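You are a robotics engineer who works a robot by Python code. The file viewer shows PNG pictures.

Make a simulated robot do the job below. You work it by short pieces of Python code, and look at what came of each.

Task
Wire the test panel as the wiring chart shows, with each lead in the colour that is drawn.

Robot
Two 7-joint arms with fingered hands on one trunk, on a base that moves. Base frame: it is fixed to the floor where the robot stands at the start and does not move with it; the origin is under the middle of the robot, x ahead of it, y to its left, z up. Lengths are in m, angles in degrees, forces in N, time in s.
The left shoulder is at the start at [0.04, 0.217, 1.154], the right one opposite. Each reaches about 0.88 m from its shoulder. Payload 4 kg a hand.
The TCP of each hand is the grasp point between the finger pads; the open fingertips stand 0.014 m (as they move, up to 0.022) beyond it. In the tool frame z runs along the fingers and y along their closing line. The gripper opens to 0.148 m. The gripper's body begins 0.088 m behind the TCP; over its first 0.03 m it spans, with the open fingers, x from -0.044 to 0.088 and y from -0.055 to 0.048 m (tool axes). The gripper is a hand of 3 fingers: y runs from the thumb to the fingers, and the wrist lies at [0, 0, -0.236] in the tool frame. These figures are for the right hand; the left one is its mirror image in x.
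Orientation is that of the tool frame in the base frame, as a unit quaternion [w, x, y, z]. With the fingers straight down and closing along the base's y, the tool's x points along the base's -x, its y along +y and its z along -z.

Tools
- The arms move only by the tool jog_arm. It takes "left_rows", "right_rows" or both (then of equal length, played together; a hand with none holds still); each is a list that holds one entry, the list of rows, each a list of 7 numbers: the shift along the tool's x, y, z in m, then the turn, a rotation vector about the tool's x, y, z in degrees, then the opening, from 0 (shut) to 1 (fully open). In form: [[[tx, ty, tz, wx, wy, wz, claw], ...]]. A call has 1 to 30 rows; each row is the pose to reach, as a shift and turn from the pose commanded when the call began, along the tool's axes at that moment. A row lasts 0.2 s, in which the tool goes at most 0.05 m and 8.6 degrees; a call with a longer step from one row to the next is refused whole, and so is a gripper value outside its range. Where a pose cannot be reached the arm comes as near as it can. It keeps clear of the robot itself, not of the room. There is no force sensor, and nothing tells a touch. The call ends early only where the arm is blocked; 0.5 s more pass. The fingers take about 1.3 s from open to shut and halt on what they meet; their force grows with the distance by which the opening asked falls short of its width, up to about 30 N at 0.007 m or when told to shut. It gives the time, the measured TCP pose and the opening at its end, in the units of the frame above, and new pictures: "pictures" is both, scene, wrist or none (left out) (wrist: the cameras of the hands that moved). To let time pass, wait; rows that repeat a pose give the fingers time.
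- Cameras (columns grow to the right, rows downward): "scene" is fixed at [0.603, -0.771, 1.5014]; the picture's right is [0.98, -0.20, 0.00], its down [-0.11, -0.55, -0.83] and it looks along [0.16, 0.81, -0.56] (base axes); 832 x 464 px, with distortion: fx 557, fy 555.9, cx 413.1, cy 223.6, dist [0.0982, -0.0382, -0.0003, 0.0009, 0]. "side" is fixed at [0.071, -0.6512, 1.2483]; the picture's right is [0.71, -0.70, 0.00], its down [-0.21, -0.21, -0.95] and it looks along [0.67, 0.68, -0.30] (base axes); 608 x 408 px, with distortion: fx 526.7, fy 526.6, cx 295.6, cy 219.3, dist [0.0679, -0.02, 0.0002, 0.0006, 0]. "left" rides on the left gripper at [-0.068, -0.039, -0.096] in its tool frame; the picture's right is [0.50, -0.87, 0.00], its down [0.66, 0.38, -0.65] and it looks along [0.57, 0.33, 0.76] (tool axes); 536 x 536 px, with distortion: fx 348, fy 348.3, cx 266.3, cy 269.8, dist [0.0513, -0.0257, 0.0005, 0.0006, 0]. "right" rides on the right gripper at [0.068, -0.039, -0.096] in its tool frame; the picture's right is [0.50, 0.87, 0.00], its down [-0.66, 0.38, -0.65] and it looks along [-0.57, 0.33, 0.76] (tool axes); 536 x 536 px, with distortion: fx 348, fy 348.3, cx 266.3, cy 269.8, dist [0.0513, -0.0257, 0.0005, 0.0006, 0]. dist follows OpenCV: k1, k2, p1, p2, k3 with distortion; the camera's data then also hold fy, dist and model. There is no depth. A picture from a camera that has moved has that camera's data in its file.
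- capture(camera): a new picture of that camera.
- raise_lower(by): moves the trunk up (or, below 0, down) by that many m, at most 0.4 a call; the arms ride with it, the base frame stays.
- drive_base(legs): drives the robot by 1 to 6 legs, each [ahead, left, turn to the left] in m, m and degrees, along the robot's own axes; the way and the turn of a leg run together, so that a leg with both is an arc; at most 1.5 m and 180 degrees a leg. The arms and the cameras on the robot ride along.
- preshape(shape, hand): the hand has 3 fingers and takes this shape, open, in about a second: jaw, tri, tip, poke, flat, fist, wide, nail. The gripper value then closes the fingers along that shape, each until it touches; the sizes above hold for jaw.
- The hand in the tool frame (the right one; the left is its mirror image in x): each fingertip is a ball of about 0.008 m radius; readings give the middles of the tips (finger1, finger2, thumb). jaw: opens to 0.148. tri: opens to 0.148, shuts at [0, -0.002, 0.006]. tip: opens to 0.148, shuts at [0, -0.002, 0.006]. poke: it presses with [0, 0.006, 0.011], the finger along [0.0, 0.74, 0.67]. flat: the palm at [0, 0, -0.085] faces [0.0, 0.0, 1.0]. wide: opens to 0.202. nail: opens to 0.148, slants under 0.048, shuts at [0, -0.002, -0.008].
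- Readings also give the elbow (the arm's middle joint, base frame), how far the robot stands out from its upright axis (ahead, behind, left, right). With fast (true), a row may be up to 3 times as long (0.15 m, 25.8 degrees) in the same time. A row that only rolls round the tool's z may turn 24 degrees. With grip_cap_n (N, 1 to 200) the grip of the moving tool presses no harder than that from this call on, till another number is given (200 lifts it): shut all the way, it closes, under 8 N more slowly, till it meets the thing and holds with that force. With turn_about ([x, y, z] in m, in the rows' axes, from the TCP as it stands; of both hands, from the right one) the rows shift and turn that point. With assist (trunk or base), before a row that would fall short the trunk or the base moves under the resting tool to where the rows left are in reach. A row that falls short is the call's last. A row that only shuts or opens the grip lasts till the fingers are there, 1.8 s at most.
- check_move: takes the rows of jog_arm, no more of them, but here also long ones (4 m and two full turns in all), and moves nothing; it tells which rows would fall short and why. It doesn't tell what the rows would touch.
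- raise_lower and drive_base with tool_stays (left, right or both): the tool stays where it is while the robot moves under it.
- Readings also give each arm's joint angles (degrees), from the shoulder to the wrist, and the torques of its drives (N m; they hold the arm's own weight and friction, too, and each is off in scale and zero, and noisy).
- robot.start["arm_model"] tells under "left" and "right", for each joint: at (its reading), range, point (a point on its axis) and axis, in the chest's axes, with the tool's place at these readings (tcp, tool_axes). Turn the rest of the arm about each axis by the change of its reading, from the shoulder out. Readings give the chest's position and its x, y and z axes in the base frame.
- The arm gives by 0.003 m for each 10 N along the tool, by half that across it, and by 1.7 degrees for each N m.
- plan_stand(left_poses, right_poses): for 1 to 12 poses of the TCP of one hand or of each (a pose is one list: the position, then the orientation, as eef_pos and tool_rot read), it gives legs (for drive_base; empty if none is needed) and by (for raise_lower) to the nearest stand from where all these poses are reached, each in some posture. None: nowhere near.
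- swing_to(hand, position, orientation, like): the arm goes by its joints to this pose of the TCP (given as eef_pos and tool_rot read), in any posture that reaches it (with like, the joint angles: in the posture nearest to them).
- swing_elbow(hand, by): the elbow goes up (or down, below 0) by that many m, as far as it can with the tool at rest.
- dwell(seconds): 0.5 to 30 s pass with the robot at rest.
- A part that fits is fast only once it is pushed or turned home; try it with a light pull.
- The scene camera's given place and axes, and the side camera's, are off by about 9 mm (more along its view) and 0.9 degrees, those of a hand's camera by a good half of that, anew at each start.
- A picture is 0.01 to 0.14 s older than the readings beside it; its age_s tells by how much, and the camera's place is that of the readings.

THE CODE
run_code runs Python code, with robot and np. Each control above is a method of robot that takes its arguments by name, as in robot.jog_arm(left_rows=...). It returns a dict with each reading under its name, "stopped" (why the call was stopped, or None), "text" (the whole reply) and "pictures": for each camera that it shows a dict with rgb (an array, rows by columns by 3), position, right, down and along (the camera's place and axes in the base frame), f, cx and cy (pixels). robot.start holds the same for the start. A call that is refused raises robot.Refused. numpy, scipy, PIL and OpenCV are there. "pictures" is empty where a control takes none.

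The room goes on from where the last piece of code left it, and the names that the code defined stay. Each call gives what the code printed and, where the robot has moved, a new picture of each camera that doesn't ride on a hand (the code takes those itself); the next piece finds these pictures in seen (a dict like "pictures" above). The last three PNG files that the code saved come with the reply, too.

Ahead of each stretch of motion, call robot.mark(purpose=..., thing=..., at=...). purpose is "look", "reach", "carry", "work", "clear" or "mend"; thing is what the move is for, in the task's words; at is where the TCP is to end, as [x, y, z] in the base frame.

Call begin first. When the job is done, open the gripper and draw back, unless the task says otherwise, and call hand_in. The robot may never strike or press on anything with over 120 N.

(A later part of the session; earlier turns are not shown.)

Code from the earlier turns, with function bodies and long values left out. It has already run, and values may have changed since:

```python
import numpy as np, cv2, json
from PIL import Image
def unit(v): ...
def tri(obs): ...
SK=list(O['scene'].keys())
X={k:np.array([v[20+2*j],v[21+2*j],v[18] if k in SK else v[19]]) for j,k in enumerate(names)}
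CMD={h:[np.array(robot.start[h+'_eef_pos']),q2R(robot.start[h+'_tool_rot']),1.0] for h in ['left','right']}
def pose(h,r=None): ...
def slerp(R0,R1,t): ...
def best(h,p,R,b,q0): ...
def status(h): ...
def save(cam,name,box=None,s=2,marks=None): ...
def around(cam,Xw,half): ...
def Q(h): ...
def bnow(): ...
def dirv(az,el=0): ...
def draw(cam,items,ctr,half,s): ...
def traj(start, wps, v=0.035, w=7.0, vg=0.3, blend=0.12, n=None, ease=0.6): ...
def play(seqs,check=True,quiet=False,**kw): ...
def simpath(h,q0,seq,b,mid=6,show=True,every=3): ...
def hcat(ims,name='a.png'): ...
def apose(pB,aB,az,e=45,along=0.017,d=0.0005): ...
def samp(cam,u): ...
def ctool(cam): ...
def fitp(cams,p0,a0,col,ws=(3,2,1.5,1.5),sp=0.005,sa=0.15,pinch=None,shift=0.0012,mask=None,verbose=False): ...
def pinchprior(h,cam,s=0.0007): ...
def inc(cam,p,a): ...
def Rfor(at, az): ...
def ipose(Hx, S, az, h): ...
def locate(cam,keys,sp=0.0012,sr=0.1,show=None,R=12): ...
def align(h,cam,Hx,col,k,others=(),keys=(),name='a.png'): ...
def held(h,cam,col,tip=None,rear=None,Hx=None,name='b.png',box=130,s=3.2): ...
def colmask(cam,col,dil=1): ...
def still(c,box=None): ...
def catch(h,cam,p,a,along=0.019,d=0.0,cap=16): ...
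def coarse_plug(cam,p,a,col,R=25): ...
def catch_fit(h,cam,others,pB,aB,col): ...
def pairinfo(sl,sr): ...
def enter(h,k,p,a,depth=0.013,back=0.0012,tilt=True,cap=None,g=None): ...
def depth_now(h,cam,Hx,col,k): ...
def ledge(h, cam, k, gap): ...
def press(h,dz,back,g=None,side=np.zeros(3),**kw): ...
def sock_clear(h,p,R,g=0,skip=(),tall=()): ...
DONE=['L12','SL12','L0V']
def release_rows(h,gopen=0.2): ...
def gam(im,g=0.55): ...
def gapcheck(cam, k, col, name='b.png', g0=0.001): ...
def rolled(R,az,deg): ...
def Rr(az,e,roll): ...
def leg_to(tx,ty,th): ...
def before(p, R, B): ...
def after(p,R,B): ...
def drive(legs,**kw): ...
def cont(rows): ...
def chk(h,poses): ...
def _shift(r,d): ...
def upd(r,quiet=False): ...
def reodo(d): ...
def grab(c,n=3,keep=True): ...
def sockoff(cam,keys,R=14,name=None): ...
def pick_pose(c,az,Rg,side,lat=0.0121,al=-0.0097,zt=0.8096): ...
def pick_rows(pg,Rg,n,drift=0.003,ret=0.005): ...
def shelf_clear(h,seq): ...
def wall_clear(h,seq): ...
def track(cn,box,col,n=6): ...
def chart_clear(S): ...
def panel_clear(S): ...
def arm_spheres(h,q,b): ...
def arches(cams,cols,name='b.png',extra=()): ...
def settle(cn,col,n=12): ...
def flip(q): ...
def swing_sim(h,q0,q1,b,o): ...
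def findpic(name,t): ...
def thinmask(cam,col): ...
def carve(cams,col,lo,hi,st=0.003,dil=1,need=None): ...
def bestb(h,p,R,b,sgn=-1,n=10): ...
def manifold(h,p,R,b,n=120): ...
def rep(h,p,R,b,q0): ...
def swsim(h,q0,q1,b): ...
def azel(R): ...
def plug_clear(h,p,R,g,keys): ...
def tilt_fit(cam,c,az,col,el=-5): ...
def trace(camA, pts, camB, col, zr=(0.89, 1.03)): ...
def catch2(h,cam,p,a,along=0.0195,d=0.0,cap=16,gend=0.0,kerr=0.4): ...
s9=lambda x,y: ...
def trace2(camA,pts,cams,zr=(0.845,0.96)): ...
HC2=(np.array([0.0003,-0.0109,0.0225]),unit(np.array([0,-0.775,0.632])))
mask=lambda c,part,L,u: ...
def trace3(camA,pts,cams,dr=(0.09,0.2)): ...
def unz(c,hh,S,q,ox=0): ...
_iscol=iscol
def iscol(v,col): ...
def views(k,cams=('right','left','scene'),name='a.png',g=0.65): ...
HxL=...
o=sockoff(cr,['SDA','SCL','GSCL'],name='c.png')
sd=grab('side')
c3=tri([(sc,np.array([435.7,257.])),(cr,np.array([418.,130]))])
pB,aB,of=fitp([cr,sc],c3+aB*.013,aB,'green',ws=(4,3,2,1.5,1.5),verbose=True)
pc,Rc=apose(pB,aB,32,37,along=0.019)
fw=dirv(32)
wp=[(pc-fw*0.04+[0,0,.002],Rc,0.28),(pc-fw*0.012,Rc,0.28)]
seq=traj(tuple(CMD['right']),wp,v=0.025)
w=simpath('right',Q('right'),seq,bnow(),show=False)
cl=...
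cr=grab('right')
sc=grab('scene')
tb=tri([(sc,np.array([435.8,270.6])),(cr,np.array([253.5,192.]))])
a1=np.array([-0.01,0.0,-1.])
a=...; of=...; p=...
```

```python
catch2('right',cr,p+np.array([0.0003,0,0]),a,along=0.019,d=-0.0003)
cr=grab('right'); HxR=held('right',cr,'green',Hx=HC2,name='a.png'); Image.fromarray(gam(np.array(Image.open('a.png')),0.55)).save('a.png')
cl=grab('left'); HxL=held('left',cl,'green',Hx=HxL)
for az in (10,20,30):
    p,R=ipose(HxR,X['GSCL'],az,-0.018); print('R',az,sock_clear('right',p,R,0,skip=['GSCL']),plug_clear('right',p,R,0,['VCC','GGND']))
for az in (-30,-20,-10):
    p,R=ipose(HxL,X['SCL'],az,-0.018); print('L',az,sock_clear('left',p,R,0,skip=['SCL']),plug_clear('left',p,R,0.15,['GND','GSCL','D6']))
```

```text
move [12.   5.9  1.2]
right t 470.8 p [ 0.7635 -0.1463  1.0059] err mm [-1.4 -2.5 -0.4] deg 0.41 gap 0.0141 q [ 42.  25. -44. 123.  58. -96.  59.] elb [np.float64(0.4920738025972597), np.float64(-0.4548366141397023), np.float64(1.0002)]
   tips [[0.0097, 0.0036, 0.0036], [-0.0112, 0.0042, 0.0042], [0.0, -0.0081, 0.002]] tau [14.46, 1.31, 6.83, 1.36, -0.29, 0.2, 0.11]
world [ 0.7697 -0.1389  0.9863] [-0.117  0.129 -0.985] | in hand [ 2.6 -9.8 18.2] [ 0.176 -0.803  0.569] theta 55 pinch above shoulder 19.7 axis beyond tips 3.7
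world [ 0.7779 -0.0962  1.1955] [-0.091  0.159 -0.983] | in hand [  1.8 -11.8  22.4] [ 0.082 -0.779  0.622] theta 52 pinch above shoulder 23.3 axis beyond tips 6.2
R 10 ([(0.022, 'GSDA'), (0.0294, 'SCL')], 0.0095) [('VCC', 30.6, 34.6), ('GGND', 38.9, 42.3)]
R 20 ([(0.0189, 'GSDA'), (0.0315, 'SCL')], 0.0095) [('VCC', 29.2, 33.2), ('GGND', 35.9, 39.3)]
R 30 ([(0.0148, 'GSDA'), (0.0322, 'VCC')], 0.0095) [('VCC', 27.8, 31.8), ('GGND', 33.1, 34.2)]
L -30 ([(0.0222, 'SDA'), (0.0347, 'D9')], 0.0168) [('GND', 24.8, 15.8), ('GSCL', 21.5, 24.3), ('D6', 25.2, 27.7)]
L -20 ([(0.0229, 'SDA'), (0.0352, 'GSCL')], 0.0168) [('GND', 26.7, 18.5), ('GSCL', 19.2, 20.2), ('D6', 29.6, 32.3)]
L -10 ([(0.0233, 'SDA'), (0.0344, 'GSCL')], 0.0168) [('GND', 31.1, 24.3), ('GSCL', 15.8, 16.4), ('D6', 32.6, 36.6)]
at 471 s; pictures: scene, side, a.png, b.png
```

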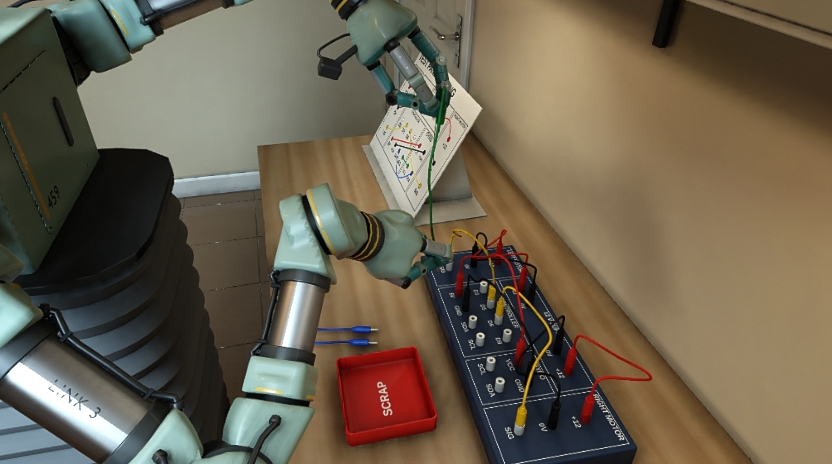

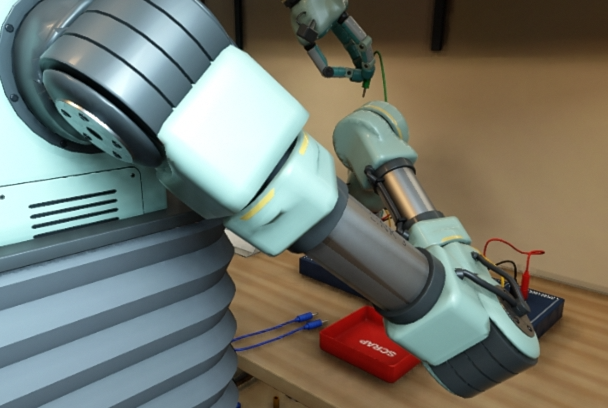

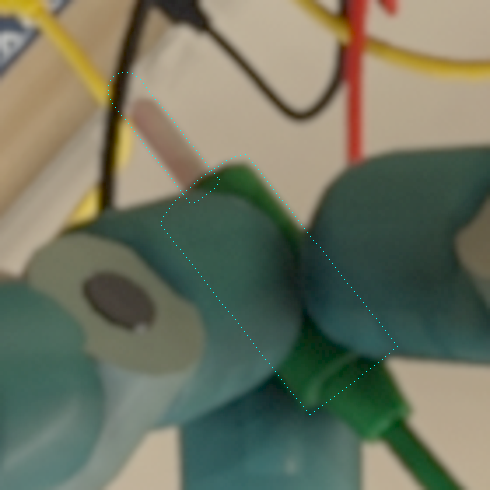

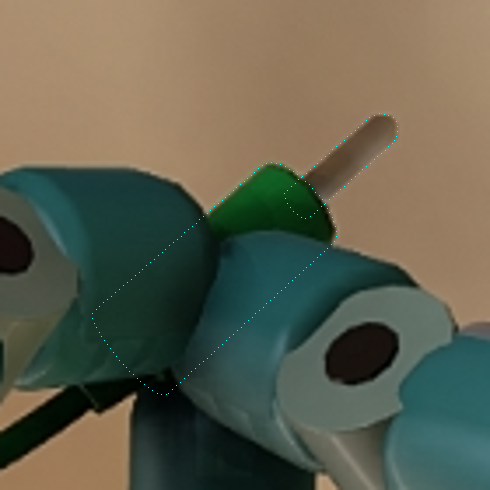

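```python
sc=grab('scene'); sd=grab('side'); t_,R_=ctool(cr); ctr=t_+[0.006,0.004,-0.018]
hcat([gam(save(cr,None,box=(220,160,340,300),s=5.5),0.5),gam(save(sc,None,box=(415,240,460,285),s=16),0.55)],'a.png')
print(samp(cr,np.array([[270.,213],[297,268],[260,235],[305,235],[285,285]])).round(1))
```

```text
[[  5.3  -7.9   5.4]
 [  7.5 -12.3   7.7]
 [ 12.6 -11.4   3.3]
 [  6.3  -4.8  -0.3]
 [ 18.5 -11.7   0. ]]
at 471 s; pictures: a.png
```

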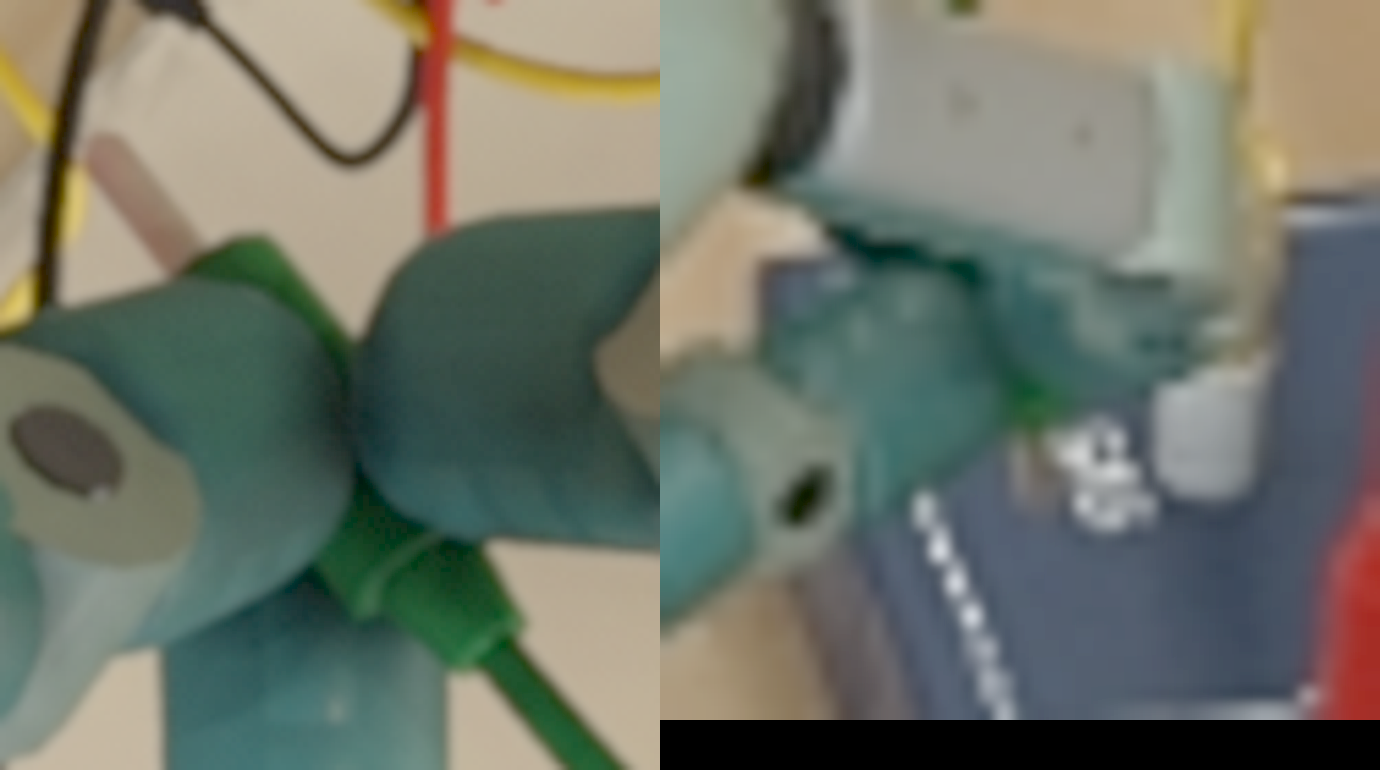

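```python
def iscol(v,col):
    if col=='green':
        C=np.hypot(v[...,1],v[...,2]); hh=np.degrees(np.arctan2(v[...,2],v[...,1]))
        return (C>6.5)&(hh>120)&(hh<156)
    return _iscol(v,col)
u1=np.array([220+(106+.5)/5.5-.5,160+(155+.5)/5.5-.5]); u2=np.array([415+(1036-660+.5)/16-.5,240+(492+.5)/16-.5])
tb=tri([(cr,u1),(sc,u2)]); print(tb,cr.proj(tb)-u1,sc.proj(tb)-u2)
ur=np.array([220+490/5.5,160+645/5.5]); d=cr.ray(ur); ts=np.arange(0.1,0.16,0.0002); P=cr.p+ts[:,None]*d; e=np.abs(np.linalg.norm(P-tb,axis=1)-0.047)
for i in [i for i in range(1,len(e)-1) if e[i]<e[i-1] and e[i]<=e[i+1]]: print(unit(tb-P[i]).round(3),inc(cr,tb,unit(tb-P[i]))[1].round(3))
a1=unit(np.array([0.03,0.06,-1.])); p,a,of=fitp([cr,sc],tb-a1*0.014,a1,'green',pinch=pinchprior('right',cr),ws=(3,2,1.5,1.5),sp=0.0015,sa=0.12,shift=0.0006,verbose=True,mask=lambda c,part,L,u:(np.ones(len(u),bool) if c.name=='right' or part=='pin' else np.zeros(len(u),bool)))
HxR=inc(cr,p,a); print(p,a,(HxR[0]*1e3).round(1),HxR[1].round(3),np.degrees(np.arccos(HxR[1][2])))
HxR=held('right',cr,'green',Hx=HxR,name='b.png')
hcat([gam(draw(cr,[('plug',p,a)],p-a*.006,70,4),0.55),gam(draw(sc,[('plug',p+of[1],a)],p,20,14),0.6)],'a.png')
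```

```text
[ 0.7761 -0.1373  0.9719] [-1.1897 -0.2354] [ 0.0648 -0.3161]
[ 0.106  0.122 -0.987] [ 0.053 -0.693  0.719]
[-0.284  0.119 -0.951] [ 0.256 -0.865  0.431]
  n [99, 8] sd mm [0.56 0.05 0.2 ] deg [1.1 0.2] nuis [-0.    0.   -0.42  0.05  0.03  0.07]
[ 0.7743 -0.1389  0.986 ] [ 0.129   0.1266 -0.9835] [ 0.2 -7.6 21.4] [ 0.044 -0.677  0.735] 42.73129880220139
world [ 0.7733 -0.1389  0.986 ] [ 0.081  0.128 -0.988] | in hand [ 0.7 -8.1 20.8] [ 0.07  -0.705  0.706] theta 45 pinch above shoulder 20.5 axis beyond tips 3.5
at 471 s; pictures: b.png, a.png
```

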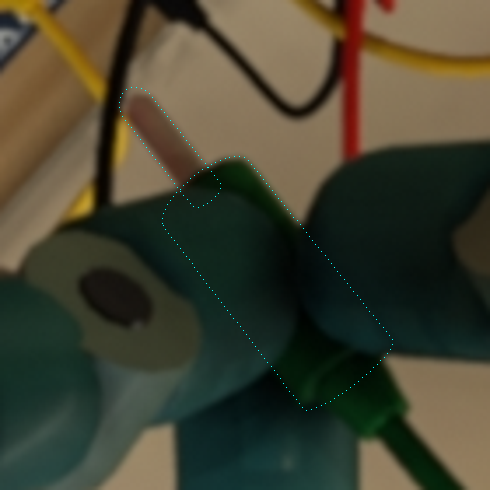

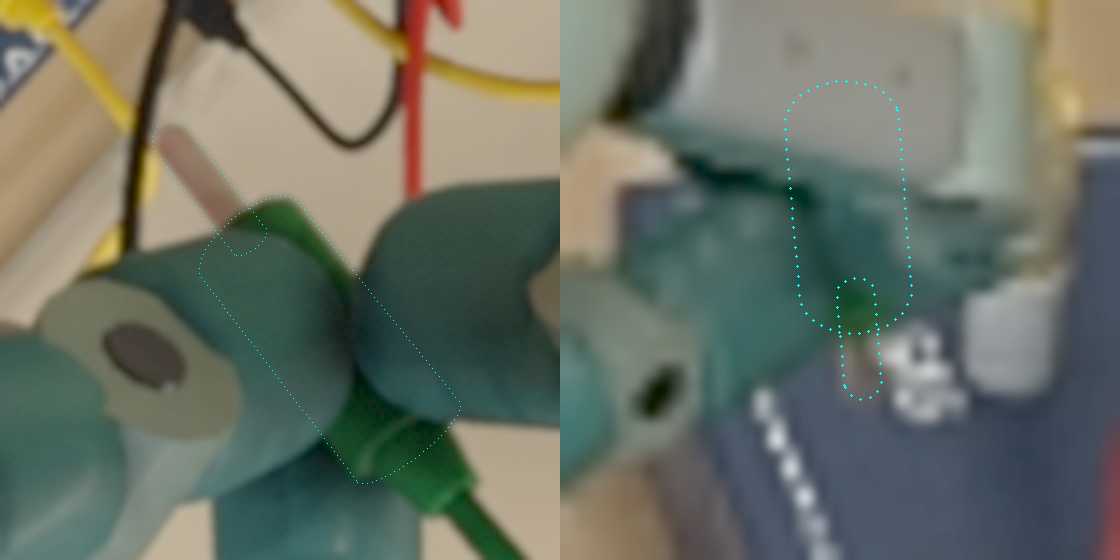

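```python
import inspect
for h in ('left','right'): status(h); print(CMD[h][0],CMD[h][2])
print(HxL,HxR)
print(DONE)
print({k:X[k].round(4).tolist() for k in SK})
cs=grab('scene'); cd=grab('side'); cl=grab('left'); cr=grab('right')
Image.fromarray(save(cs,None,s=1.6)).save('a.png')
Image.fromarray(save(cd,None,s=2)).save('b.png')
hcat([gam(save(cl,None,s=1.3),0.7),gam(save(cr,None,s=1.3),0.7)],'c.png')
import os
print(os.listdir('/workdir/runs/start0')[:10], os.getcwd())
```

```text
left t 470.8 p [ 0.7712 -0.094   1.2198] err mm [ 0.   0.  -0.1] deg 0.0 gap 0.011 q [105.  27. -80. 107. 102. -88.  77.] elb [np.float64(0.5692738025972596), np.float64(0.25606338586029775), np.float64(1.3341)]
   tips [[-0.0101, 0.0016, 0.0032], [0.0091, 0.0033, 0.003], [0.0001, -0.0051, 0.0023]] tau [11.36, -0.45, 8.47, -1.44, -0.64, -0.02, 0.11]
[ 0.7712 -0.094   1.2199] 0.0
right t 470.8 p [ 0.7635 -0.1463  1.0059] err mm [-1.4 -2.5 -0.4] deg 0.41 gap 0.0141 q [ 42.  25. -44. 123.  58. -96.  59.] elb [np.float64(0.4920738025972597), np.float64(-0.4548366141397023), np.float64(1.0002)]
   tips [[0.0097, 0.0036, 0.0036], [-0.0112, 0.0042, 0.0042], [0.0, -0.0081, 0.002]] tau [14.46, 1.31, 6.83, 1.36, -0.29, 0.2, 0.11]
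[ 0.7649 -0.1439  1.0063] 0.0
(array([ 0.0018, -0.0118,  0.0224]), array([ 0.082 , -0.7788,  0.6218])) (array([ 0.0007, -0.0081,  0.0208]), array([ 0.0703, -0.705 ,  0.7057]))
['L12', 'SL12', 'L0V', 'SL0V', 'SR12', 'R12', 'SR0V', 'R0V', 'RSIG', 'D6', 'D5', 'LSIG', 'VCC', 'V5', 'GGND', 'GND']
{'LSIG': [0.8396, 0.0209, 0.86], 'L0V': [0.8875, 0.0217, 0.86], 'L12': [0.9354, 0.0225, 0.86], 'V5': [0.8388, -0.0524, 0.86], 'GND': [0.8395, -0.0924, 0.86], 'SDA': [0.8402, -0.1324, 0.86], 'SCL': [0.8408, -0.1724, 0.86], 'D3': [0.8837, -0.0517, 0.86], 'D5': [0.8844, -0.0917, 0.86], 'D6': [0.8851, -0.1317, 0.86], 'D9': [0.8857, -0.1717, 0.86], 'SL12': [0.9516, -0.0605, 0.86], 'SL0V': [0.9523, -0.1005, 0.86], 'SR0V': [0.9541, -0.2104, 0.86], 'SR12': [0.9548, -0.2504, 0.86], 'GSCL': [0.8417, -0.2236, 0.86], 'GSDA': [0.8424, -0.2636, 0.86], 'VCC': [0.8866, -0.2229, 0.86], 'GGND': [0.8873, -0.2629, 0.86], 'RSIG': [0.8456, -0.3351, 0.86], 'R0V': [0.8934, -0.3343, 0.86], 'R12': [0.9413, -0.3335, 0.86]}
['lib33.py', 'now.json', 'lib13.py', '.link', 'lib35.py', 'left0.png', 'lib9.py', 'lib3.py', 'lib34.py', 'lib32.py'] /workdir/runs/start0
at 471 s; pictures: a.png, b.png, c.png
```

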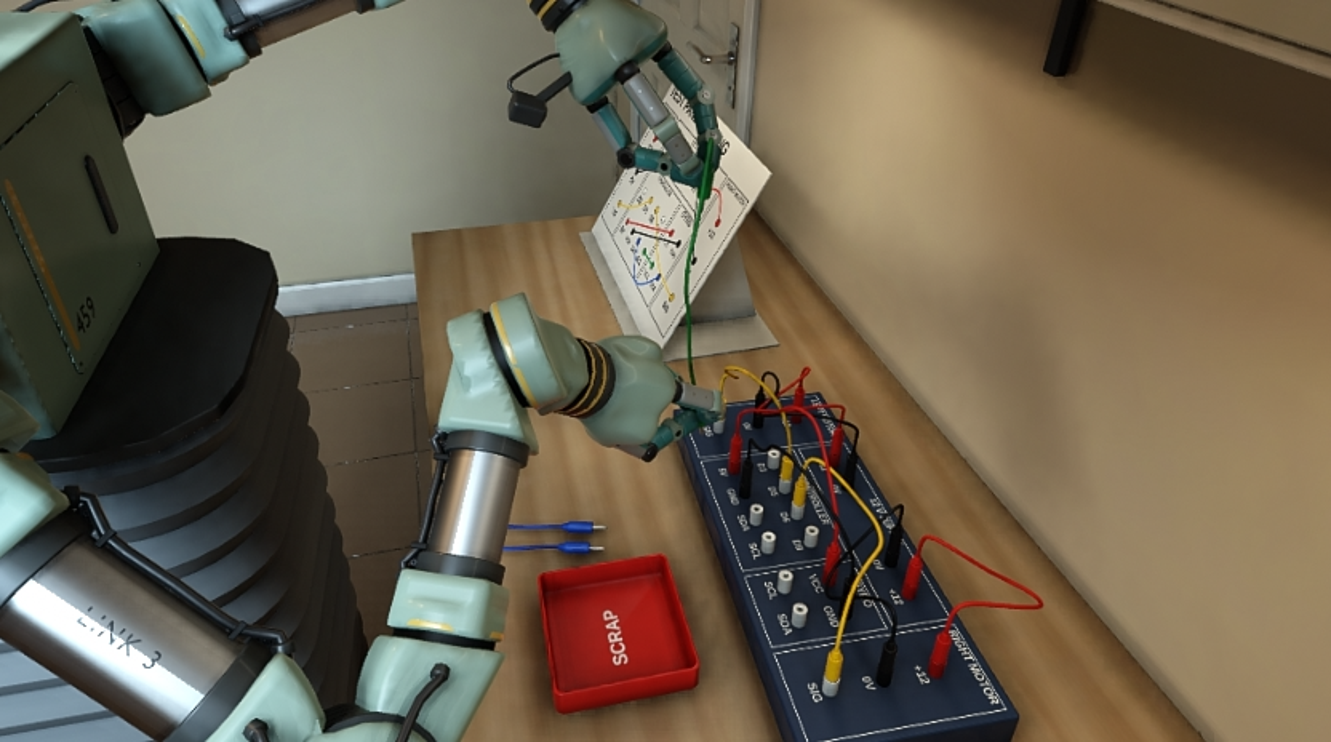

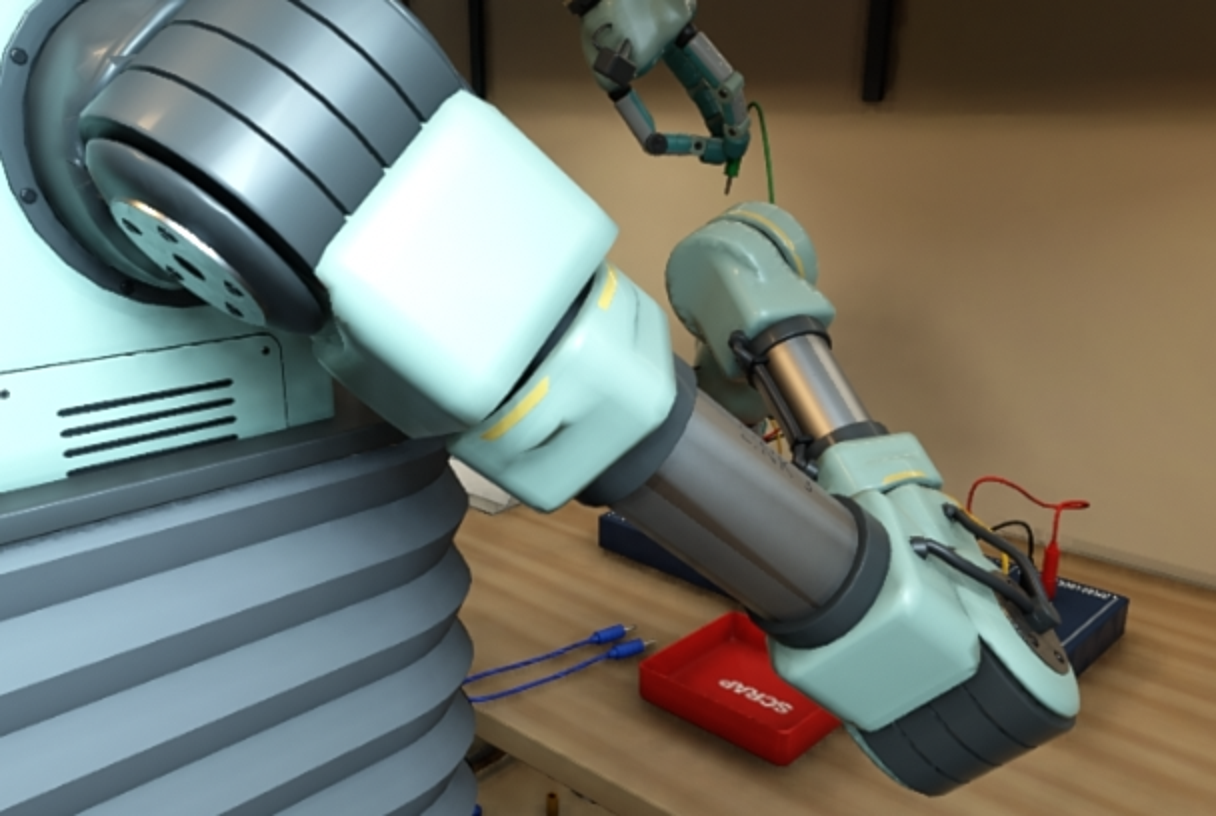

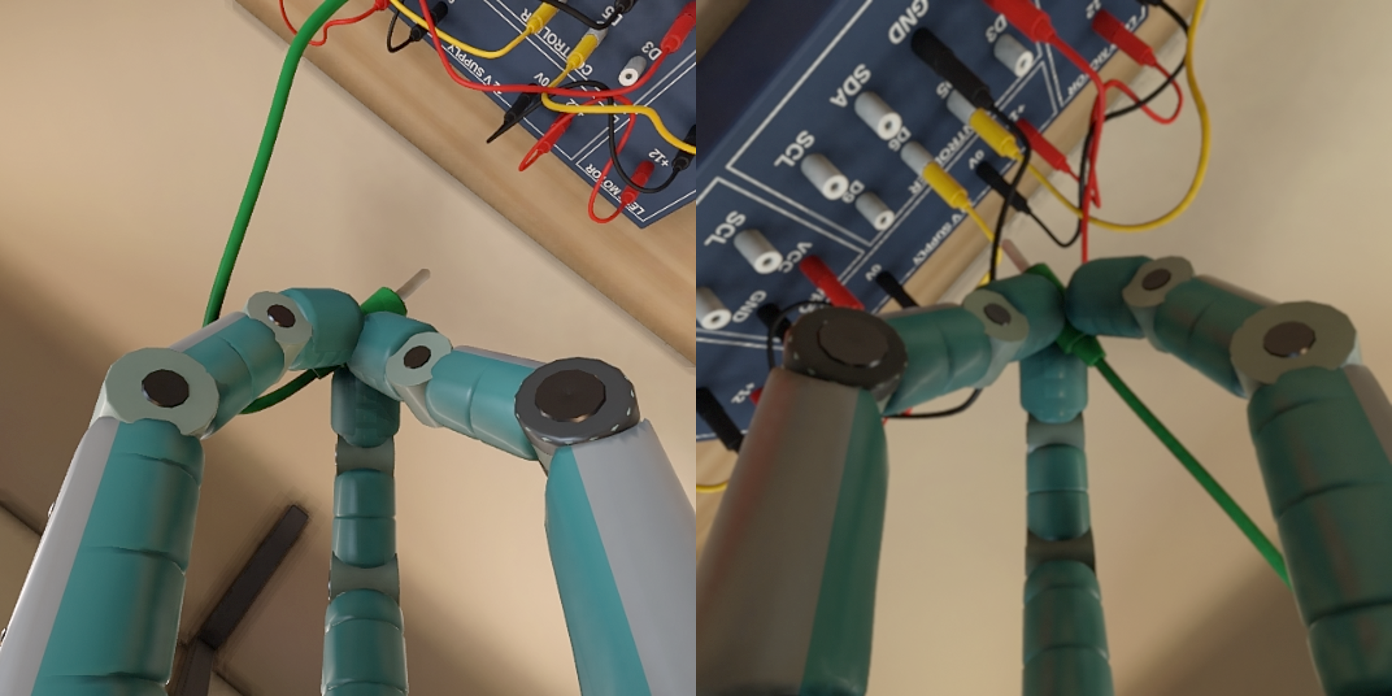

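```python
HxR=(np.array([0.0002,-0.0076,0.0214]),unit(np.array([0.044,-0.677,0.735])))
b=bnow()
for az in (10,15,20,25):
    p,R=ipose(HxR,X['GSCL'],az,0.014); pl,Rl=ipose(HxR,X['GSCL'],az,-0.016)
    print(az,p.round(3),sock_clear('right',pl,Rl,0,skip=('GSCL',),tall=DONE),plug_clear('right',pl,Rl,0.16,['VCC','GGND','RSIG']),np.round(best('right',p,R,b,Q('right'))[0]))
pR,RR_=ipose(HxR,X['GSCL'],18,0.014)
RLw=Rfor(HxL[1],-38); pLw=np.array([0.79,-0.07,0.965])
N=12
sr=traj(tuple(CMD['right']),[(pR+[-0.03,0.005,0.035],slerp(CMD['right'][1],RR_,0.8),0),(pR,RR_,0)],n=N)
sl=traj(tuple(CMD['left']),[(pLw,RLw,0)],n=N)
print(len(sr),len(sl))
print(pairinfo(sl,sr))
print(simpath('left',Q('left'),sl,b)); print(simpath('right',Q('right'),sr,b))
print(sock_clear('left',pLw,RLw,0,tall=DONE))
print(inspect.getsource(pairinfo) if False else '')
```

```text
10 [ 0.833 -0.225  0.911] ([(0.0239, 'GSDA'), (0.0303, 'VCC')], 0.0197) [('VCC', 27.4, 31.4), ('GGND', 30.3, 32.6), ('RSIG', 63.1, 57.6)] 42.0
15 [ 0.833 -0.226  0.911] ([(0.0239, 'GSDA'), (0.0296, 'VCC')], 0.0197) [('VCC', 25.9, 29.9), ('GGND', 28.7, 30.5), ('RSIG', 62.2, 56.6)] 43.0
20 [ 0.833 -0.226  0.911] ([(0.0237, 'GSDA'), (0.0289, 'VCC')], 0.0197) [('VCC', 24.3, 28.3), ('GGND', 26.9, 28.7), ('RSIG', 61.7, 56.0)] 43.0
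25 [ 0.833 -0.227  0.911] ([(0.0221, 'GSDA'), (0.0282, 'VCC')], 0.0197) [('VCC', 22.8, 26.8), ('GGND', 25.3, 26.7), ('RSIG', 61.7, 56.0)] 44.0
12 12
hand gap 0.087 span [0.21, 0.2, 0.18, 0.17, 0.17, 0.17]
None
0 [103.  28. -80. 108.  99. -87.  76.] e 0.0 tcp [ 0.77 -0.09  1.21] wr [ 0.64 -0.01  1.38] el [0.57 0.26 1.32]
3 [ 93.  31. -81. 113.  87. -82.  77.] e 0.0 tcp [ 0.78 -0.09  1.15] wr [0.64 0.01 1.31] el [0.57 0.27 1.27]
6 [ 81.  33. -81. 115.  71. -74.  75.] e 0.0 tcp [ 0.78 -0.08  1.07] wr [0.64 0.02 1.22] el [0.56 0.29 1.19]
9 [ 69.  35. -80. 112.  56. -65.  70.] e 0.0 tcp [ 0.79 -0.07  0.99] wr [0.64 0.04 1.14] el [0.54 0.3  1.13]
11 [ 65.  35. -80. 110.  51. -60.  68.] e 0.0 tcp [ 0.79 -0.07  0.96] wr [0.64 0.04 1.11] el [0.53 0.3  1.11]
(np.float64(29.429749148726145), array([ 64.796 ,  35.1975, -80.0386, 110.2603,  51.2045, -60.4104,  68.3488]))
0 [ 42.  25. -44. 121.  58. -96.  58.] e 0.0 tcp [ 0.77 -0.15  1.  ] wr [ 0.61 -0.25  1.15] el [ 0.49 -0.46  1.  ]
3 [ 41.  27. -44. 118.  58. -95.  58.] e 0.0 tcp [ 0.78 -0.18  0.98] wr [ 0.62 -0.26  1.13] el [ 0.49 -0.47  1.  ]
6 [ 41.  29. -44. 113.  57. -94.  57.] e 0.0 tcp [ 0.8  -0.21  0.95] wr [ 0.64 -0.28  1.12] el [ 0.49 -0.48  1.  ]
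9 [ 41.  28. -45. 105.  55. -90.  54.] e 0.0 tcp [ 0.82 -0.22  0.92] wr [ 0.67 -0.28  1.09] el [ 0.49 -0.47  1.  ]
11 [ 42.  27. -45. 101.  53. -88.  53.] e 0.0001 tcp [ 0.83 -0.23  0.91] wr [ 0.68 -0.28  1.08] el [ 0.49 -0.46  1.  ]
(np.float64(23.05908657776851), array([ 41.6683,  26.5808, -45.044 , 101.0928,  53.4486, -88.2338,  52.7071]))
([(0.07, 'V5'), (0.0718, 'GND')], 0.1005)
at 471 s; pictures: none, as the robot has not moved
```

```python
robot.mark(purpose='carry',thing='green lead, plug to gyro SCL socket',at=[float(v) for v in pR])
play({'left':sl,'right':sr})
```

```text
left t 474.4 p [ 0.7885 -0.0726  0.9638] err mm [-1.5 -2.6 -1.2] deg 0.33 gap 0.011 q [ 65.  35. -81. 111.  50. -62.  71.] elb [np.float64(0.5320738025972596), np.float64(0.3001633858602977), np.float64(1.1112)]
   tips [[-0.0101, 0.0016, 0.0032], [0.0091, 0.0033, 0.003], [0.0001, -0.0051, 0.0023]] tau [10.77, 0.84, 8.37, 1.59, -0.73, 0.05, 0.13]
right t 474.4 p [ 0.8332 -0.2273  0.912 ] err mm [ 0.1 -1.2  1.1] deg 0.21 gap 0.0128 q [ 41.  27. -44. 102.  54. -89.  52.] elb [np.float64(0.48647380259725964), np.float64(-0.4618366141397023), np.float64(0.9984)]
   tips [[0.0099, 0.0045, 0.0047], [-0.011, 0.0062, 0.0044], [-0.0001, -0.0083, 0.0035]] tau [16.07, 1.49, 7.03, 2.24, -0.29, 0.16, 0.13]
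at 474 s; pictures: scene, side
```

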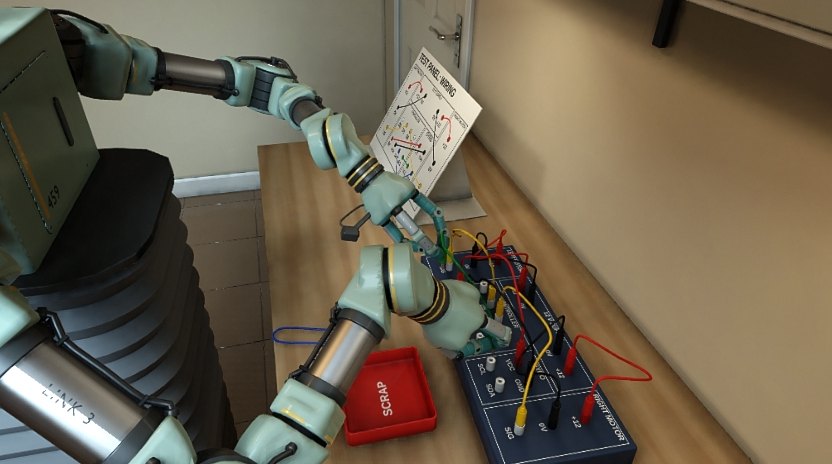

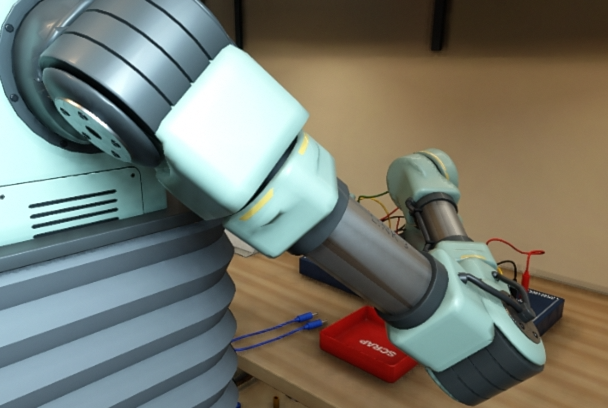

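```python
cs=grab('scene'); cl=grab('left'); cr=grab('right')
locate(cs,['GSDA','SCL','SDA']); locate(cl,['GSCL','SCL','GSDA'])
p,a,Hn=align('right',cr,HxR,'green','GSCL',others=(cl,cs),keys=['SCL','GSDA'])
hcat([gam(save(cl,None,s=1.3),0.7),gam(save(cr,None,s=1.3),0.7)],'c.png')
```

```text
locate [ 0.1 -0.1 -0.2] [ 0.   -0.02 -0.03] res [  0.6  -0.   -1.9  16.3 -17.6 -21.6]
locate [ 6.3 -0.6  0.6] [-0.    0.04  0.02] res [  1.    0.2 -19.5  -1.9 -12.   -0.1]
locate [-0.2  0.2 -0.3] [-0.   -0.01  0.  ] res [-0.2  0.   0.4 -0.   0.1 -0. ]
own  tip [ 0.9 -2.6 14.2] axis [ 0.039 -0.005 -0.999]
  n [88, 1, 14] sd mm [0.53 0.13 0.25] deg [0.9 0.3] nuis [ 0.   -0.   -0.35 -0.03 -0.05 -0.27 -0.05  0.   -0.01]
all  tip [ 0.7 -2.6 14.3] axis [ 0.045 -0.007 -0.999]
in hand [ 0.2 -7.1 21.5] [ 0.024 -0.648  0.761] theta 40 moved [0.  0.5 0.1] turned 2.5
at 474 s; pictures: a.png, c.png
```

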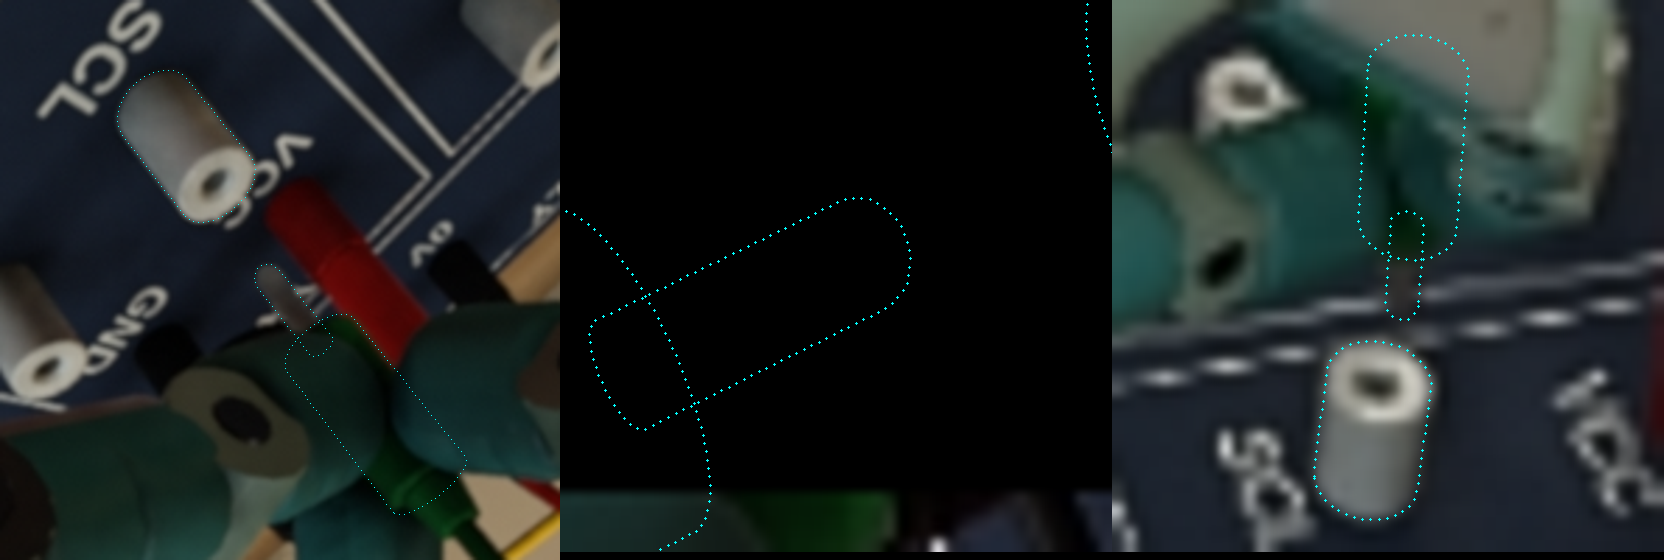

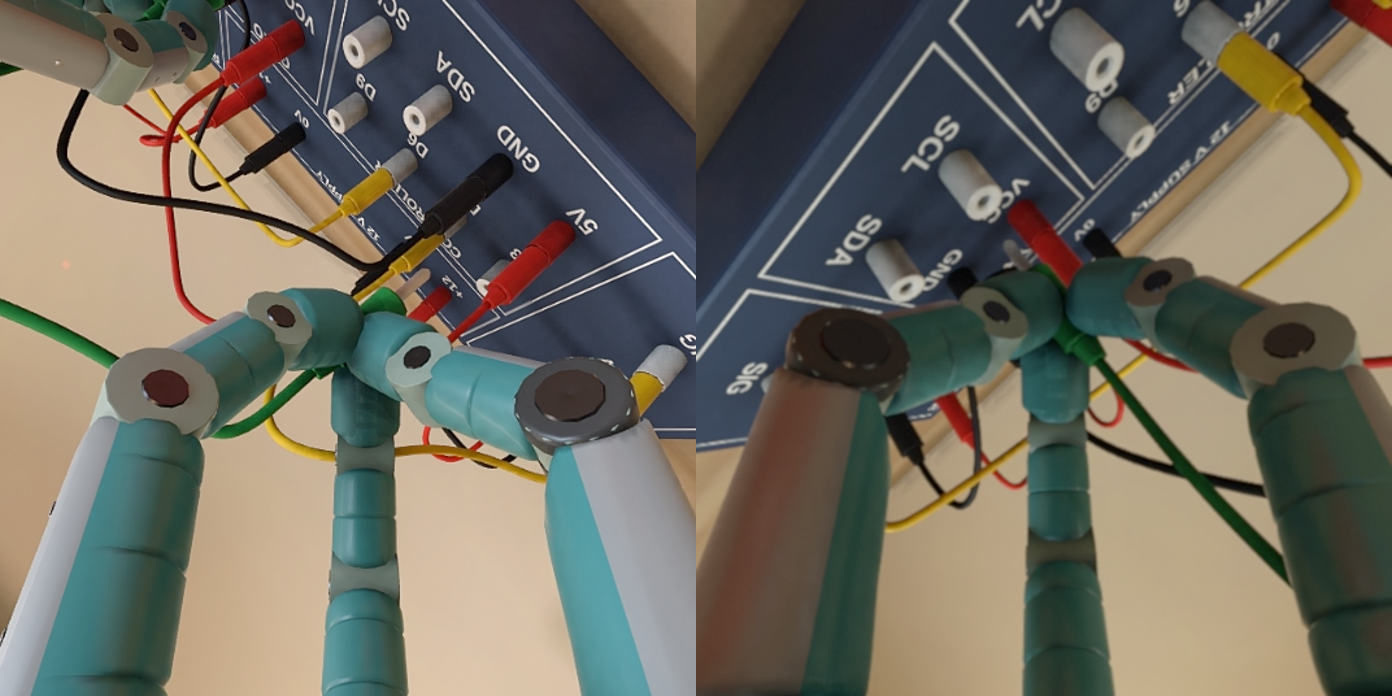

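```python
locate(cs,['GSCL','GSDA'])
p,a,Hn=align('right',cr,Hn,'green','GSCL',others=(cs,),keys=['SCL','GSDA'])
tip=p+0.016*a
hcat([gam(save(cr,None,box=around(cr,tip,40),s=8,marks=[tip]),0.6),gam(save(cs,None,box=around(cs,tip,16),s=20,marks=[tip]),0.6)],'b.png')
print(ctool(cr)[0]-pose('right')[0])
```

```text
locate [ 0.1 -0.   0. ] [ 0.    0.01 -0.  ] res [ 0.   0.  -0.  -0.1]
locate [-0.2  0.2 -0.3] [-0.   -0.01  0.  ] res [-0.2  0.   0.4 -0.   0.1 -0. ]
own  tip [ 0.9 -2.6 14.2] axis [ 0.041 -0.006 -0.999]
  n [87, 14] sd mm [0.56 0.13 0.26] deg [0.9 0.3] nuis [-0.    0.   -0.32 -0.04 -0.   -0.02]
all  tip [ 0.8 -2.6 14.3] axis [ 0.042 -0.006 -0.999]
in hand [ 0.1 -7.1 21.7] [ 0.026 -0.65   0.759] theta 41 moved [-0.1  0.1  0.2] turned 0.2
[-0.0005 -0.0014 -0.0011]
at 474 s; pictures: a.png, b.png
```

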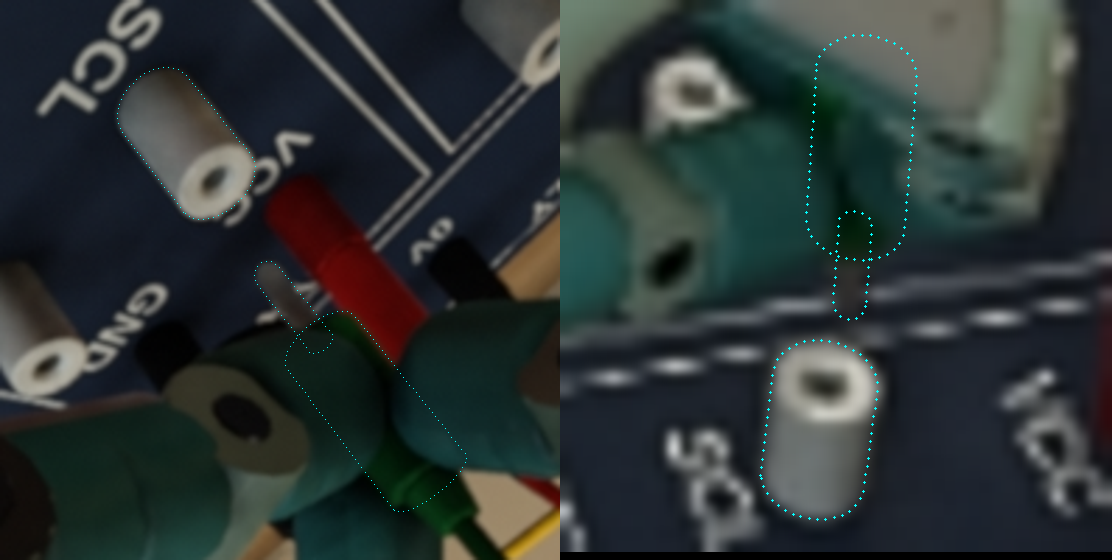

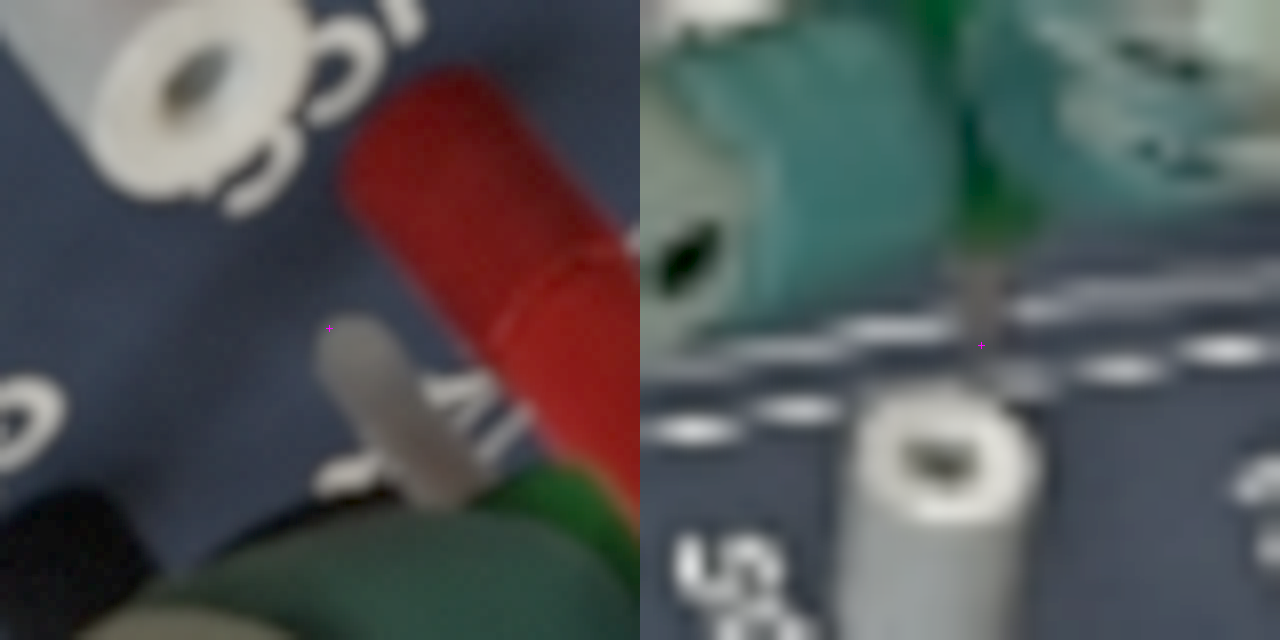

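```python
HxR=Hn
robot.mark(purpose='work',thing='green plug into gyro SCL socket',at=[float(v) for v in CMD['right'][0]-[0,0,0.028]])
enter('right','GSCL',p,a,depth=0.0135,back=0.0008)
C=views('GSCL',('right','scene'))
```

```text
right t 476.4 p [ 0.8338 -0.2245  0.887 ] err mm [ 0.7 -0.1  3.5] deg 0.35 gap 0.0133 q [ 40.  26. -44.  98.  53. -86.  50.] elb [np.float64(0.48527380259725966), np.float64(-0.45353661413970225), np.float64(0.9959)]
   tips [[0.0104, 0.0045, 0.0037], [-0.011, 0.0062, 0.0044], [-0.0001, -0.0083, 0.0035]] tau [13.49, 2.04, 5.91, 1.99, -0.06, -0.14, -0.04]
force [1.9 0.5 2.3]
at 476 s; pictures: scene, side, a.png
```

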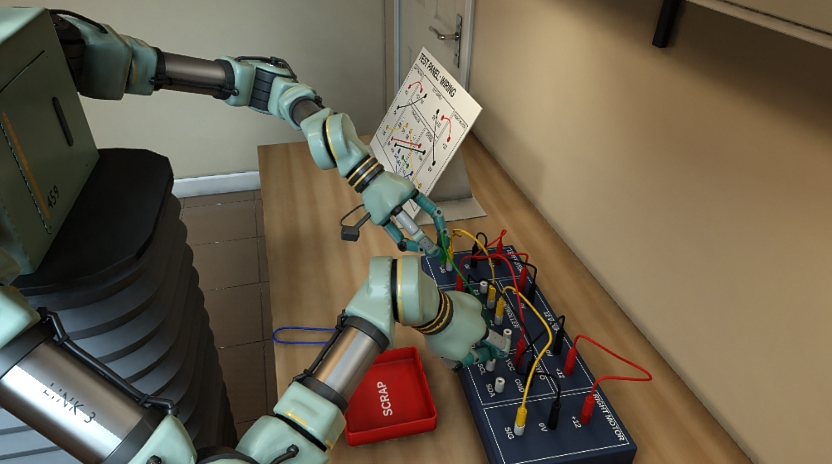

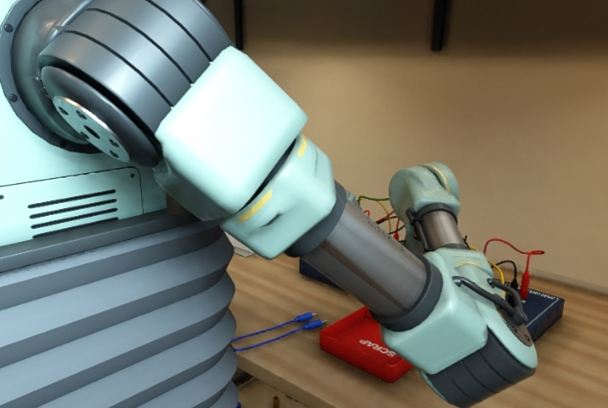

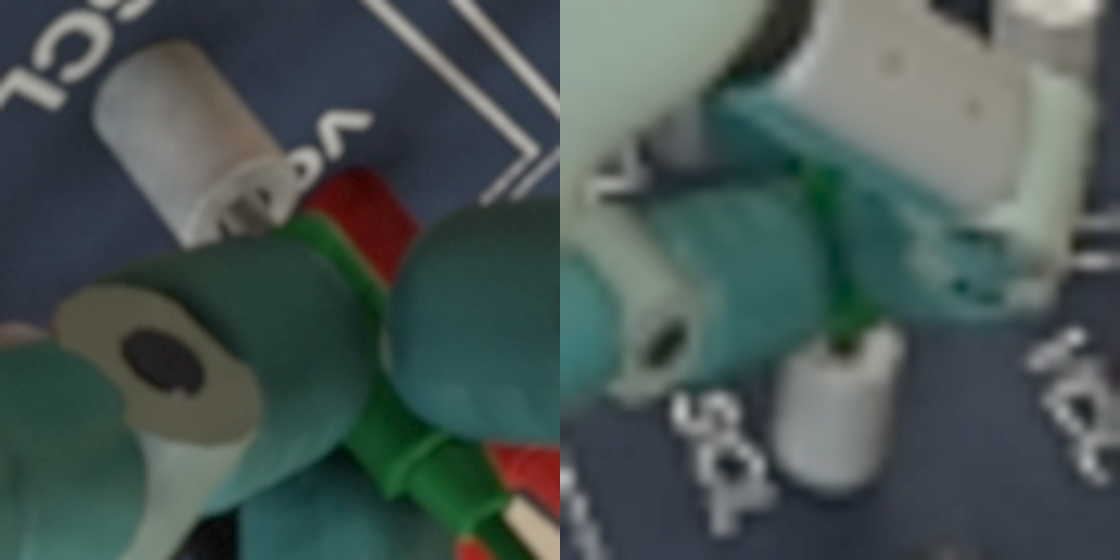

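```python
press('right',0.014,0.0006,grip_cap_n=200)
C=views('GSCL',('right','scene'))
```

```text
right t 477.8 p [ 0.8333 -0.2259  0.8782] err mm [ 0.7 -1.3  8.7] deg 0.82 gap 0.014 q [ 39.  26. -44.  98.  52. -84.  49.] elb [np.float64(0.4825738025972597), np.float64(-0.45653661413970226), np.float64(0.9911)]
   tips [[0.0104, 0.0045, 0.0037], [-0.0109, 0.0048, 0.0028], [0.0006, -0.0054, 0.0021]] tau [7.49, 3.13, 2.97, -1.66, 0.64, -0.99, 0.11]
force [ 1.   0.4 13.2]
at 478 s; pictures: scene, side, a.png
```

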